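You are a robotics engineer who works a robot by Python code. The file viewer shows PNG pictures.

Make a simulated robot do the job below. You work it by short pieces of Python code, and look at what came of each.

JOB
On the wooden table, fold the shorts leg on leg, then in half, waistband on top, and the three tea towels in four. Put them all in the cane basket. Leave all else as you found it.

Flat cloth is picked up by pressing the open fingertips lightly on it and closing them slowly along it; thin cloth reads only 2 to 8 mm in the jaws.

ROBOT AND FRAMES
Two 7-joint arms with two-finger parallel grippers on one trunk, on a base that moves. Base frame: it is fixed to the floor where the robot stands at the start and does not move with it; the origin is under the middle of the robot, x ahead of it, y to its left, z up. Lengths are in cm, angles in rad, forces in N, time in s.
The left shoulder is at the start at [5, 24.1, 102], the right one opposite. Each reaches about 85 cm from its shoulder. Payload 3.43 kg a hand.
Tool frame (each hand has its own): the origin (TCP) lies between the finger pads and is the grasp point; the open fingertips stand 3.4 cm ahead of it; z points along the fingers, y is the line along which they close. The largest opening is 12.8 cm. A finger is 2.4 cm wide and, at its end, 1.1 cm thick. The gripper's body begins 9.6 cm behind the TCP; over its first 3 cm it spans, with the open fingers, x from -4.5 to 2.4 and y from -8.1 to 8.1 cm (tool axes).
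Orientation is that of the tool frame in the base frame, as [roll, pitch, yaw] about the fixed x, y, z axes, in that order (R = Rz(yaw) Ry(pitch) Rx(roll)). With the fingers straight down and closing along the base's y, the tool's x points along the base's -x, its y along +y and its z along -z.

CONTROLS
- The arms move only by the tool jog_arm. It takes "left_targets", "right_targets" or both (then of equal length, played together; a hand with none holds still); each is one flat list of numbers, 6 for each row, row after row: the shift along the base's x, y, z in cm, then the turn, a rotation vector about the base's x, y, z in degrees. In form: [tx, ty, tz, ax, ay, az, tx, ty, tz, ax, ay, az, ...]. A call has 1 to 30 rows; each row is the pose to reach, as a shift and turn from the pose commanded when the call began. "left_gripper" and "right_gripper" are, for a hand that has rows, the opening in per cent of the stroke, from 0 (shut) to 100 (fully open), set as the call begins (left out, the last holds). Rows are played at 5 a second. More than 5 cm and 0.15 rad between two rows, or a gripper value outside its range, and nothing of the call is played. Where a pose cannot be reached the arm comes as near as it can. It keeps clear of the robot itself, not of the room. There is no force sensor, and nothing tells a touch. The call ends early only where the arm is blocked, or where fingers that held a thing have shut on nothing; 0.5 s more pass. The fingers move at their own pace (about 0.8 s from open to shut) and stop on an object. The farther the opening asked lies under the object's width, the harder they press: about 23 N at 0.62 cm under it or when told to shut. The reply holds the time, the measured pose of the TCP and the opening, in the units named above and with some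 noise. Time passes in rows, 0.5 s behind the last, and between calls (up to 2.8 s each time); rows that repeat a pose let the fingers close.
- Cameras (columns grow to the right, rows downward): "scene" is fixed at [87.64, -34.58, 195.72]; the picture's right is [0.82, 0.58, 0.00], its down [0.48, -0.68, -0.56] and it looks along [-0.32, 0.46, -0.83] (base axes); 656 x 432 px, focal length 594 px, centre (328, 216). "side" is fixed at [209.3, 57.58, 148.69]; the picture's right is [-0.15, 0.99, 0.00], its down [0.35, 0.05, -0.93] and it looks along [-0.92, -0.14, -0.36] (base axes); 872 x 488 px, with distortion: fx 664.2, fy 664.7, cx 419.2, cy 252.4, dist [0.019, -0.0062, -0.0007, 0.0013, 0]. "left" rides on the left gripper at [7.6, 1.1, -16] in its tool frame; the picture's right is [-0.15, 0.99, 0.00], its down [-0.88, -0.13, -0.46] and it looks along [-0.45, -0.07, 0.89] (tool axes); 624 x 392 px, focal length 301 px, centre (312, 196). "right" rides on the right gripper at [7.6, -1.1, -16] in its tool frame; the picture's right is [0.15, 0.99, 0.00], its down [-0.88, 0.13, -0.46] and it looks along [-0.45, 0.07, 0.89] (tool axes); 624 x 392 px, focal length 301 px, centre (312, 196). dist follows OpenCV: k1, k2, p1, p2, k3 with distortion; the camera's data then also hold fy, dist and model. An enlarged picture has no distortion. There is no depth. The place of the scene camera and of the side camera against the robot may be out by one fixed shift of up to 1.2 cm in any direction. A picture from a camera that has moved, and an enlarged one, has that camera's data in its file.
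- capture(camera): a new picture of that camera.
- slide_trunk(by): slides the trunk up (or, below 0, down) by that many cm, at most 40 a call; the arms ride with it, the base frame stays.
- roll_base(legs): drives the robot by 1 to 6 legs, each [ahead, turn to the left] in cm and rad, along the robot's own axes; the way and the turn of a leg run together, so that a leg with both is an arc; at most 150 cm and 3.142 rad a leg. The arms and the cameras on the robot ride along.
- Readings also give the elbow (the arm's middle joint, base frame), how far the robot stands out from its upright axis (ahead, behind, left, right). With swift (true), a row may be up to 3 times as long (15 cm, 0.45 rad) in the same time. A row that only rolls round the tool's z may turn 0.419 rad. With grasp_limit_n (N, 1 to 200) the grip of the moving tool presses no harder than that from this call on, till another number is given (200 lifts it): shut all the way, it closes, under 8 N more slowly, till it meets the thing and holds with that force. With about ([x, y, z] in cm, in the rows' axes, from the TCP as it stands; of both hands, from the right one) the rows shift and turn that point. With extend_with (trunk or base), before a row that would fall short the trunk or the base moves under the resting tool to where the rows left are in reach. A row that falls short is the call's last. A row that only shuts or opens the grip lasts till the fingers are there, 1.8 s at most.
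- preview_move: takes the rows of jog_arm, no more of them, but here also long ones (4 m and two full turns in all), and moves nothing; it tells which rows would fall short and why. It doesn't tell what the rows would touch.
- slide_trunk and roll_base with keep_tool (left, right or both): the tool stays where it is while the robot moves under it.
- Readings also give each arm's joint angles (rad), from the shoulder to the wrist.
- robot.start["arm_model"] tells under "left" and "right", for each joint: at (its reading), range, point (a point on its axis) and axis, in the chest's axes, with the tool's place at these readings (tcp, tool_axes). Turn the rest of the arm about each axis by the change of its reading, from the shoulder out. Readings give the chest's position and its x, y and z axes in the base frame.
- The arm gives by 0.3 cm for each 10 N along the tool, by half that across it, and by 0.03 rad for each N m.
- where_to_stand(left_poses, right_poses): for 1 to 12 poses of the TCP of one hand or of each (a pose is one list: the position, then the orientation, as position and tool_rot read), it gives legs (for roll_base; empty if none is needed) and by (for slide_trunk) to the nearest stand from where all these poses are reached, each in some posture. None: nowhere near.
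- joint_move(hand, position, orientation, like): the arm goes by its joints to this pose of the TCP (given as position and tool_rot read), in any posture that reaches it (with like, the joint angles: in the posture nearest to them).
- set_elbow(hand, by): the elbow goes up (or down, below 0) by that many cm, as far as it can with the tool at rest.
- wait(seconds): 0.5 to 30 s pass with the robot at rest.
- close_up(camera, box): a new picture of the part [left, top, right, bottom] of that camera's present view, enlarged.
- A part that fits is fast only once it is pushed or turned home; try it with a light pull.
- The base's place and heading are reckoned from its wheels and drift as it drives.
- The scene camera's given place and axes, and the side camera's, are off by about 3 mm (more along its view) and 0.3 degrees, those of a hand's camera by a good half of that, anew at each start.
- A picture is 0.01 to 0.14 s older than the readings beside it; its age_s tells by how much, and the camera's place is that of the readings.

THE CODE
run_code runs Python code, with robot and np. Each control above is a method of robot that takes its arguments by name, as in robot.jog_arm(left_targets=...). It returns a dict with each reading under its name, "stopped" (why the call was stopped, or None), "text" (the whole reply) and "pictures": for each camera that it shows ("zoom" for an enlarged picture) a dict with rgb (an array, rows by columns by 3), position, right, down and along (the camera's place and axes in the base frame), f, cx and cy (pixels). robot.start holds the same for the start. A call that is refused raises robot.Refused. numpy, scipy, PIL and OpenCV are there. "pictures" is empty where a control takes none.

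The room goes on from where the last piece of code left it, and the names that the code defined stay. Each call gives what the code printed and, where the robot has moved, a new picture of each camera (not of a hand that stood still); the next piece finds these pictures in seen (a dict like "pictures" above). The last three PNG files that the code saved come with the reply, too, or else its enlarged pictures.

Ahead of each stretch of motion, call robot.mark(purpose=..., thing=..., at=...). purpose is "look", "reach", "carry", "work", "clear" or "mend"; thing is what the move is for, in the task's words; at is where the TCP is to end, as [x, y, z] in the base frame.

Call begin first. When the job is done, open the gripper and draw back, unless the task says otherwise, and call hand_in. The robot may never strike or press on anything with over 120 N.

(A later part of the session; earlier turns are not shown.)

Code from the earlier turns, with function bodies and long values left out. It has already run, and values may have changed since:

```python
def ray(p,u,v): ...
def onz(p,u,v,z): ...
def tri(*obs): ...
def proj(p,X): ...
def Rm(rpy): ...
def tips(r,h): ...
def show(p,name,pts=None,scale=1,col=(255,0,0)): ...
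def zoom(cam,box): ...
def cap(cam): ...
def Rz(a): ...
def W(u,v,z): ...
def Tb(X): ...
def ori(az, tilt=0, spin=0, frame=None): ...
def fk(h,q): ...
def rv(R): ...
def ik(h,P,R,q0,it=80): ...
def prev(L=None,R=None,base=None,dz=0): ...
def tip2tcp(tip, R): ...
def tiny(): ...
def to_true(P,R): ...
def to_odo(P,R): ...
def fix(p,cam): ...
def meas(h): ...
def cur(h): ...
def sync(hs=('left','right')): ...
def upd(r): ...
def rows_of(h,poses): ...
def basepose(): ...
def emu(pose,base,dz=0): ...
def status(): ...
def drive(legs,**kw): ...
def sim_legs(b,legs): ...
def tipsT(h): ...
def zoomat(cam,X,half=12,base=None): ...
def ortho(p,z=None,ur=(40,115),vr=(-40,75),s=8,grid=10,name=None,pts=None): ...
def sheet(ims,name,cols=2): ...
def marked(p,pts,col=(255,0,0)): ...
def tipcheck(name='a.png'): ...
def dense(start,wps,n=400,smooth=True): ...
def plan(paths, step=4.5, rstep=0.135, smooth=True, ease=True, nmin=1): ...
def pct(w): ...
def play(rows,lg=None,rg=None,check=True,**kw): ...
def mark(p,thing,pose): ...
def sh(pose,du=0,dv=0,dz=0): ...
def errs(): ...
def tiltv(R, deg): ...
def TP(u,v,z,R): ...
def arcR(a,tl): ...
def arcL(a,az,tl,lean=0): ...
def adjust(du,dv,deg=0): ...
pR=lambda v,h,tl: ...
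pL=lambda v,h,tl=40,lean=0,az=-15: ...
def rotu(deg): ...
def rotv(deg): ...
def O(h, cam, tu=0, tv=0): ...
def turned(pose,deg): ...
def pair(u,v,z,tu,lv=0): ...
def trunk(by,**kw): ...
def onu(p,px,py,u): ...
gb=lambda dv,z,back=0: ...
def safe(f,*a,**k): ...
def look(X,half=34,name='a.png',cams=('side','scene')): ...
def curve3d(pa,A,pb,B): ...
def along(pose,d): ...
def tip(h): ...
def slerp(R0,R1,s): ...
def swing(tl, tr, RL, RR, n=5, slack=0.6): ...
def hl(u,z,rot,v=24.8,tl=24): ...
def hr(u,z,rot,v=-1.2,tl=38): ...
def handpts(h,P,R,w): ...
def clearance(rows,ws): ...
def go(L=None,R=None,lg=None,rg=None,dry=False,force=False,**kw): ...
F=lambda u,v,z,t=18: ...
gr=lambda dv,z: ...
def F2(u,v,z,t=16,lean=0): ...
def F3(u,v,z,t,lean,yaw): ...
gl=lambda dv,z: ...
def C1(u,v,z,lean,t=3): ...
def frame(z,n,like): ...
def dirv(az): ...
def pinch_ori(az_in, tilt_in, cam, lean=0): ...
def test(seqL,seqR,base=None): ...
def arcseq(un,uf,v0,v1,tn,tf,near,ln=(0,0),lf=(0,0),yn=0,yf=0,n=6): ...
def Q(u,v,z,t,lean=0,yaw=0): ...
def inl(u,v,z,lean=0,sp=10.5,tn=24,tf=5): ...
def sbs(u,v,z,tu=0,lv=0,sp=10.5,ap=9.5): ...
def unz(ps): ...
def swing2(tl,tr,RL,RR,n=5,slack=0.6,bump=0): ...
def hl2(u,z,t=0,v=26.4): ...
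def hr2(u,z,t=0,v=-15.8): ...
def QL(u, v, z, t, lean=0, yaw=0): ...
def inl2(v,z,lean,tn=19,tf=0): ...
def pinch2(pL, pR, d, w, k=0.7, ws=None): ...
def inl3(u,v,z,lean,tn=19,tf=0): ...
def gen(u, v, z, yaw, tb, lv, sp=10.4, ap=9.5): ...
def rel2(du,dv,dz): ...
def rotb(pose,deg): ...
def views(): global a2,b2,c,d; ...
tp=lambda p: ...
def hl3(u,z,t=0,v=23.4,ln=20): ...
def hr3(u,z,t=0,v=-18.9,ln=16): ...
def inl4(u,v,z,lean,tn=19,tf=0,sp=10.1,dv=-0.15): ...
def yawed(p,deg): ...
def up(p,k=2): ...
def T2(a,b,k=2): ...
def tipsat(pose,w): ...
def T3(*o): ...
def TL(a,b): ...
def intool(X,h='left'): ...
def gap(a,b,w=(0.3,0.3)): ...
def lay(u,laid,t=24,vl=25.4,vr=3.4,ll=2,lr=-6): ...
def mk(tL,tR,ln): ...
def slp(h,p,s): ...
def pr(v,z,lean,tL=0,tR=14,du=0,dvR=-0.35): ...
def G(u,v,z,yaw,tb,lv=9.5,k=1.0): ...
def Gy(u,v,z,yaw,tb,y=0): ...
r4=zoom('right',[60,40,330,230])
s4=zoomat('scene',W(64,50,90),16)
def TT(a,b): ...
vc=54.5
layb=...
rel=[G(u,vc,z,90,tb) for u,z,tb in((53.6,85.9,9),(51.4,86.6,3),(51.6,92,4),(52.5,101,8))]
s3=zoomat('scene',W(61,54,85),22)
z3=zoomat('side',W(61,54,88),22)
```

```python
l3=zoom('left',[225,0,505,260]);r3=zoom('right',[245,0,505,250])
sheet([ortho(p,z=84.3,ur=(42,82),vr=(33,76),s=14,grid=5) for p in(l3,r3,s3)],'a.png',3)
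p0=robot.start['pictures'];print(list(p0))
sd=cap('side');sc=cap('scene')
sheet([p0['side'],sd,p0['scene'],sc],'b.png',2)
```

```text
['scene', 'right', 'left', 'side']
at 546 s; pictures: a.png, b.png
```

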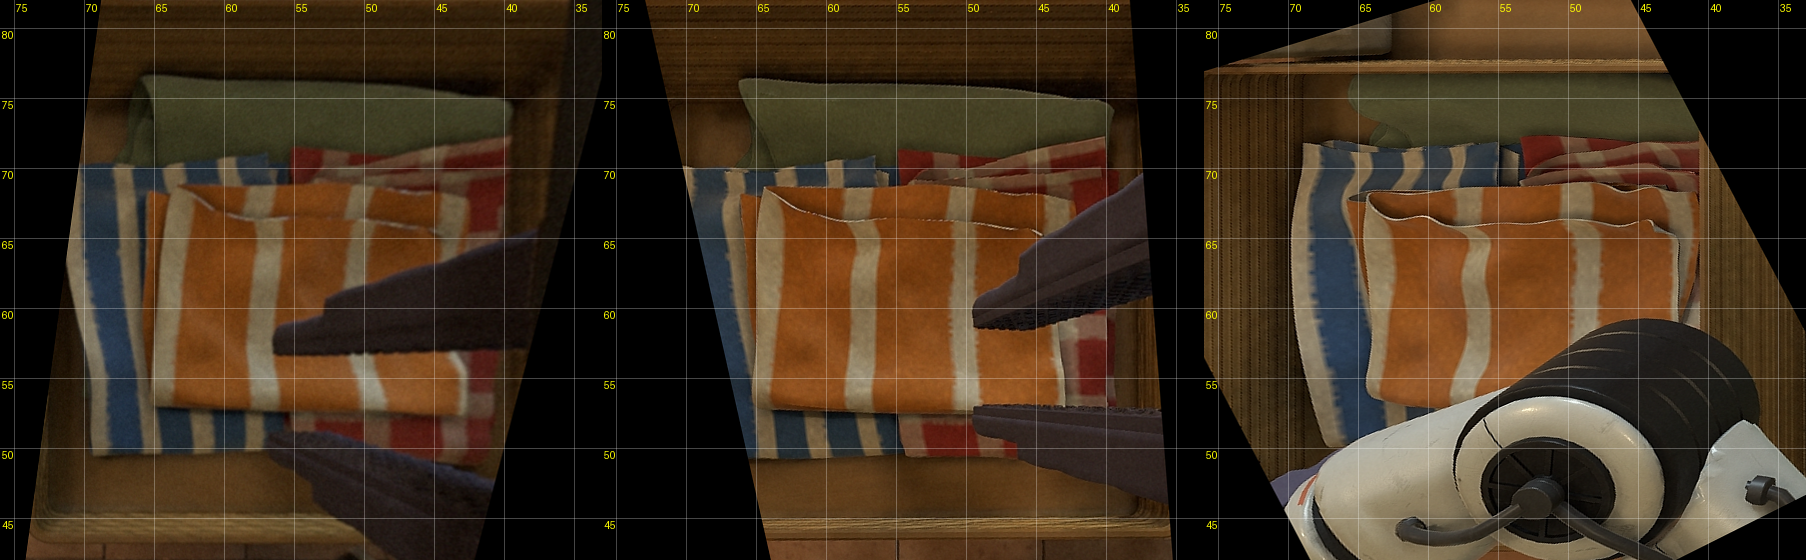

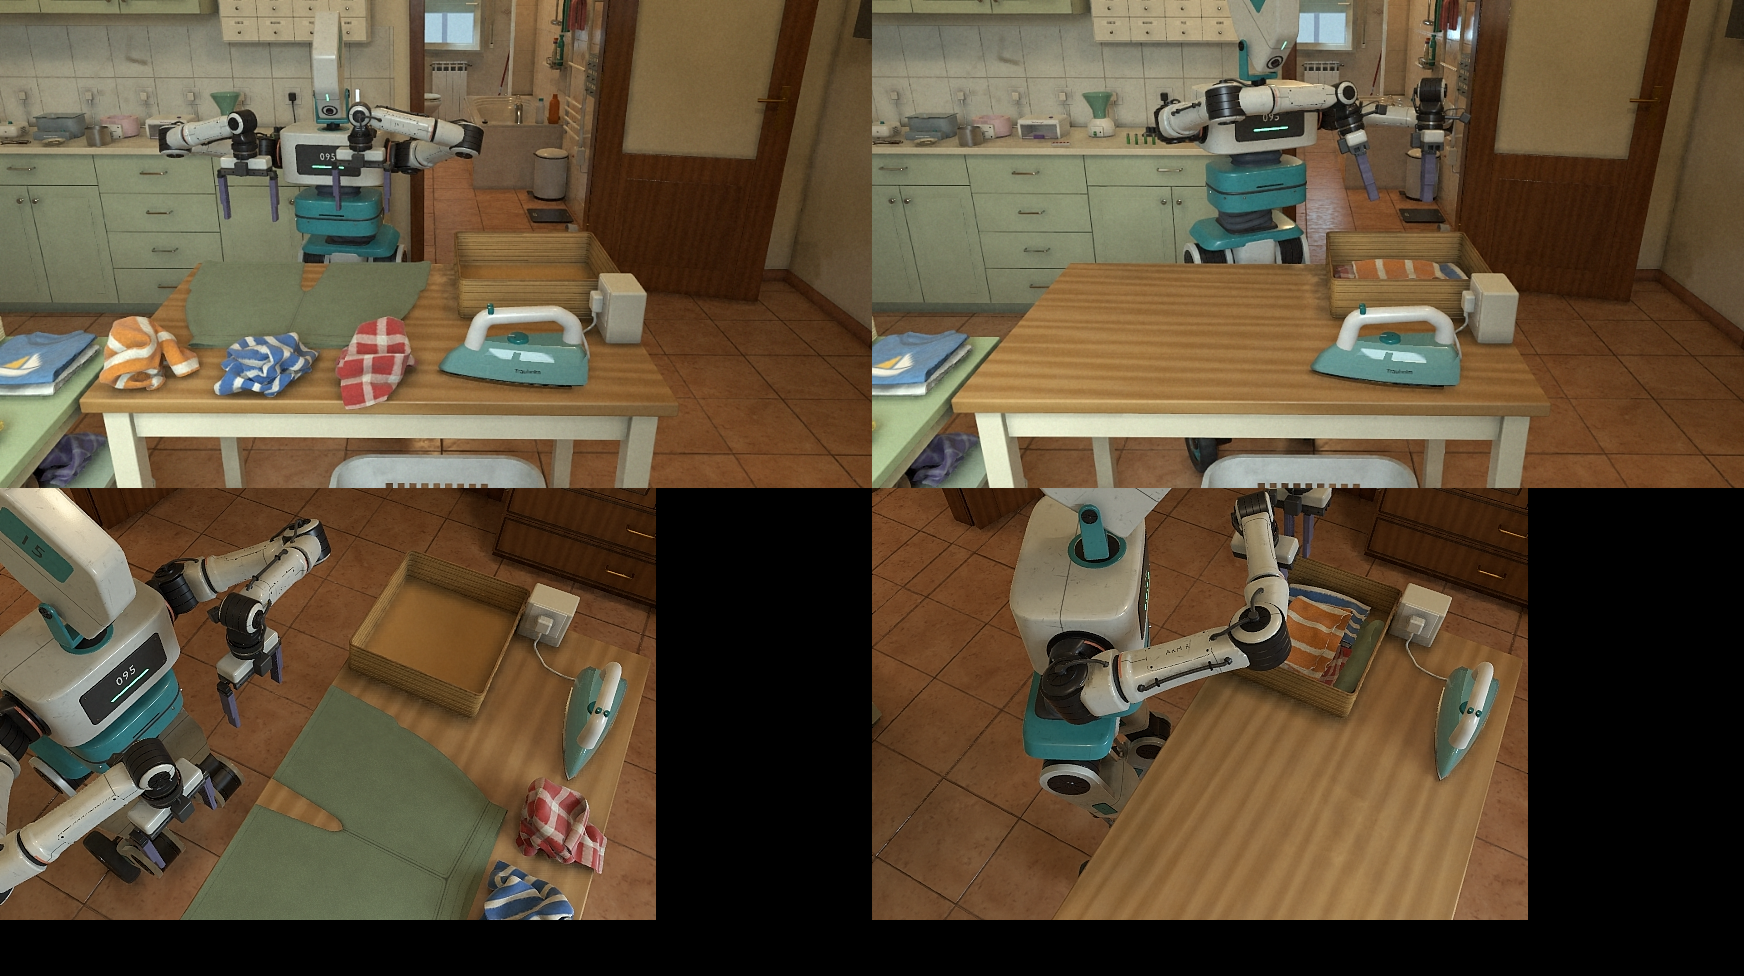

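```python
a=TP(42,62,110,rotv(10)@ori(90,0,0));b=TP(58,16,108,ori(70,15,0))
t=prev([a],[b]);print(t)
if 'every row' in t:
    mark('clear','cane basket',b)
    safe(go,[a],[b],lg=12.7,rg=12.7)
    status()
    s3=zoomat('scene',W(61,54,85),24);z3=zoomat('side',W(61,54,88),24)
    sheet([s3,z3],'now.png',2)
```

```text
every row is in reach
left tcp(uvz) [ 41.39  62.01 113.32] err [-0.02  0.01 -0.03] rot err 0.003 w 12.66 q [ 1.71  1.25 -1.07  1.97 -1.31  1.96  1.9 ] elbow [ 13.01  69.04 120.2 ]
right tcp(uvz) [ 57.68  15.13 111.26] err [-0.02 -0.04 -0.02] rot err 0.005 w 12.73 q [ 2.01  0.96 -1.36  2.33 -1.15  1.59  0.7 ] elbow [ 64.52 -18.35 126.4 ]
base [22.51 14.35 26.92] chest z 117.72 t 548.7 stopped None
at 549 s; pictures: scene, right, left, side, now.png
```

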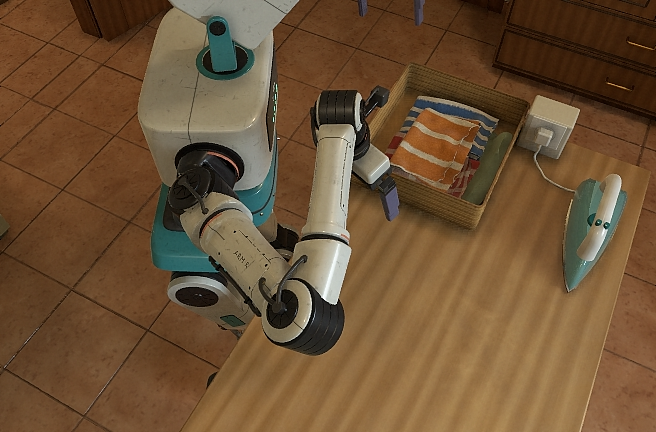

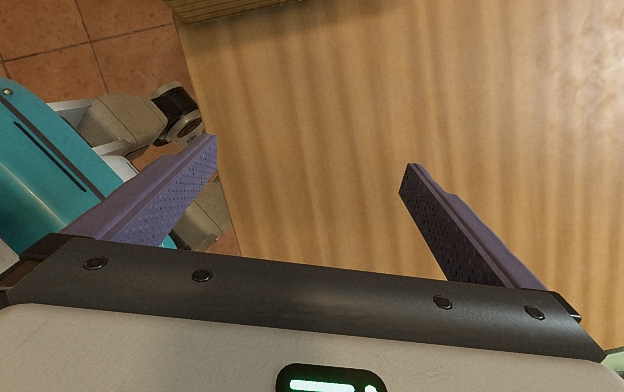

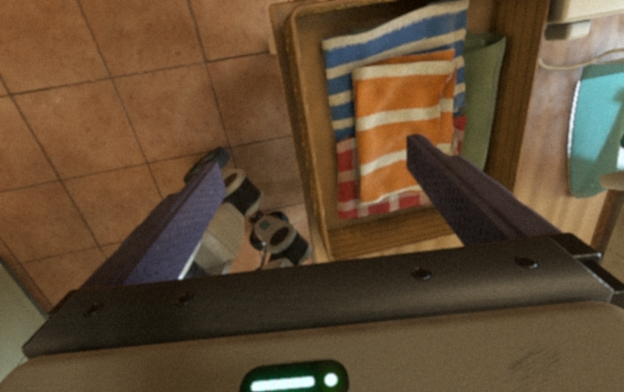

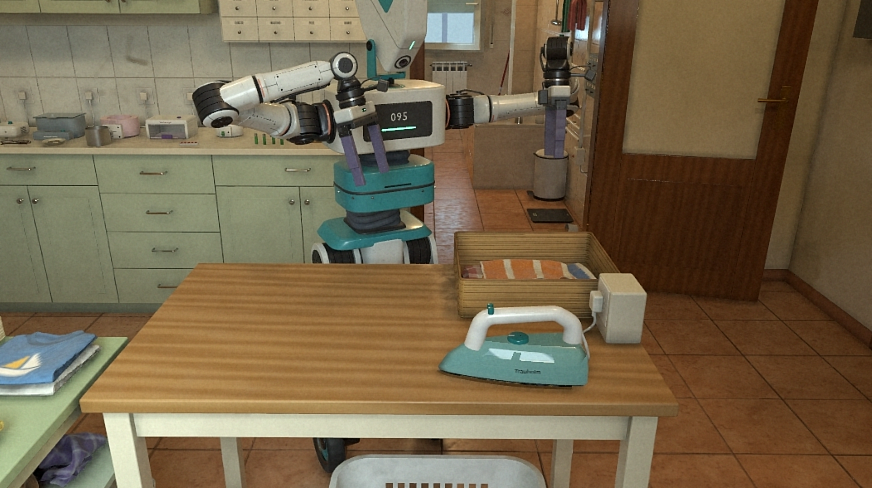

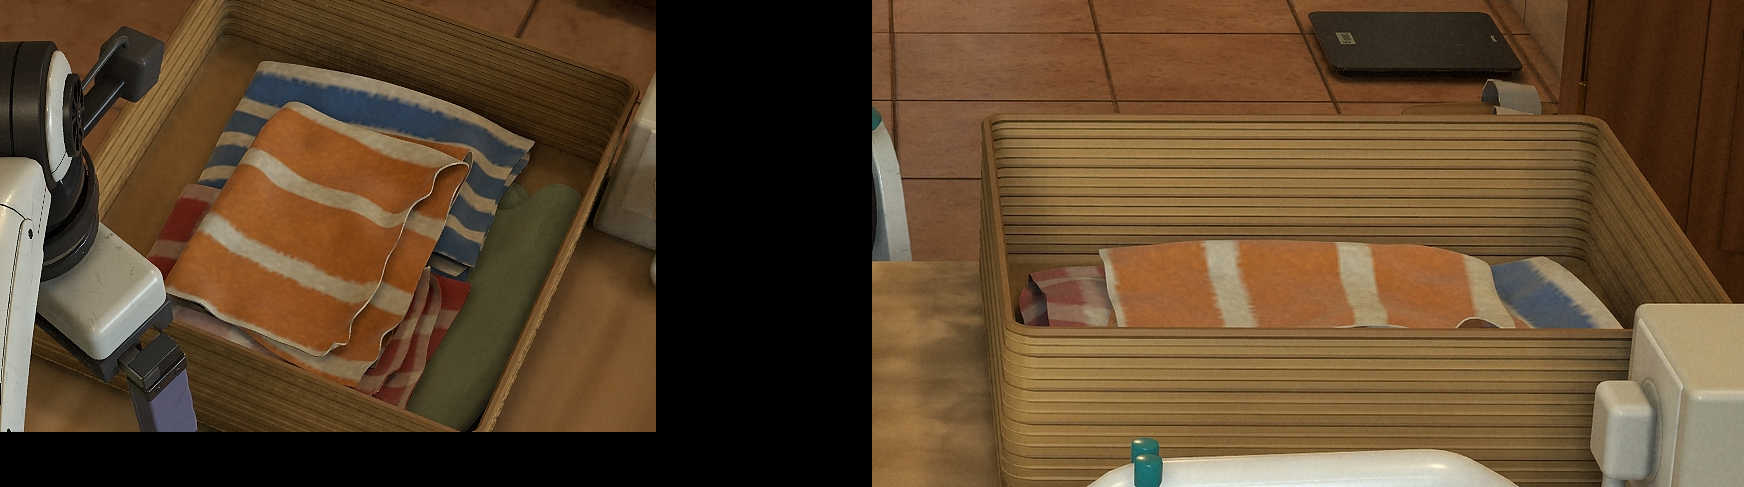

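Request:
hand_in()

```text
Handed in.
```

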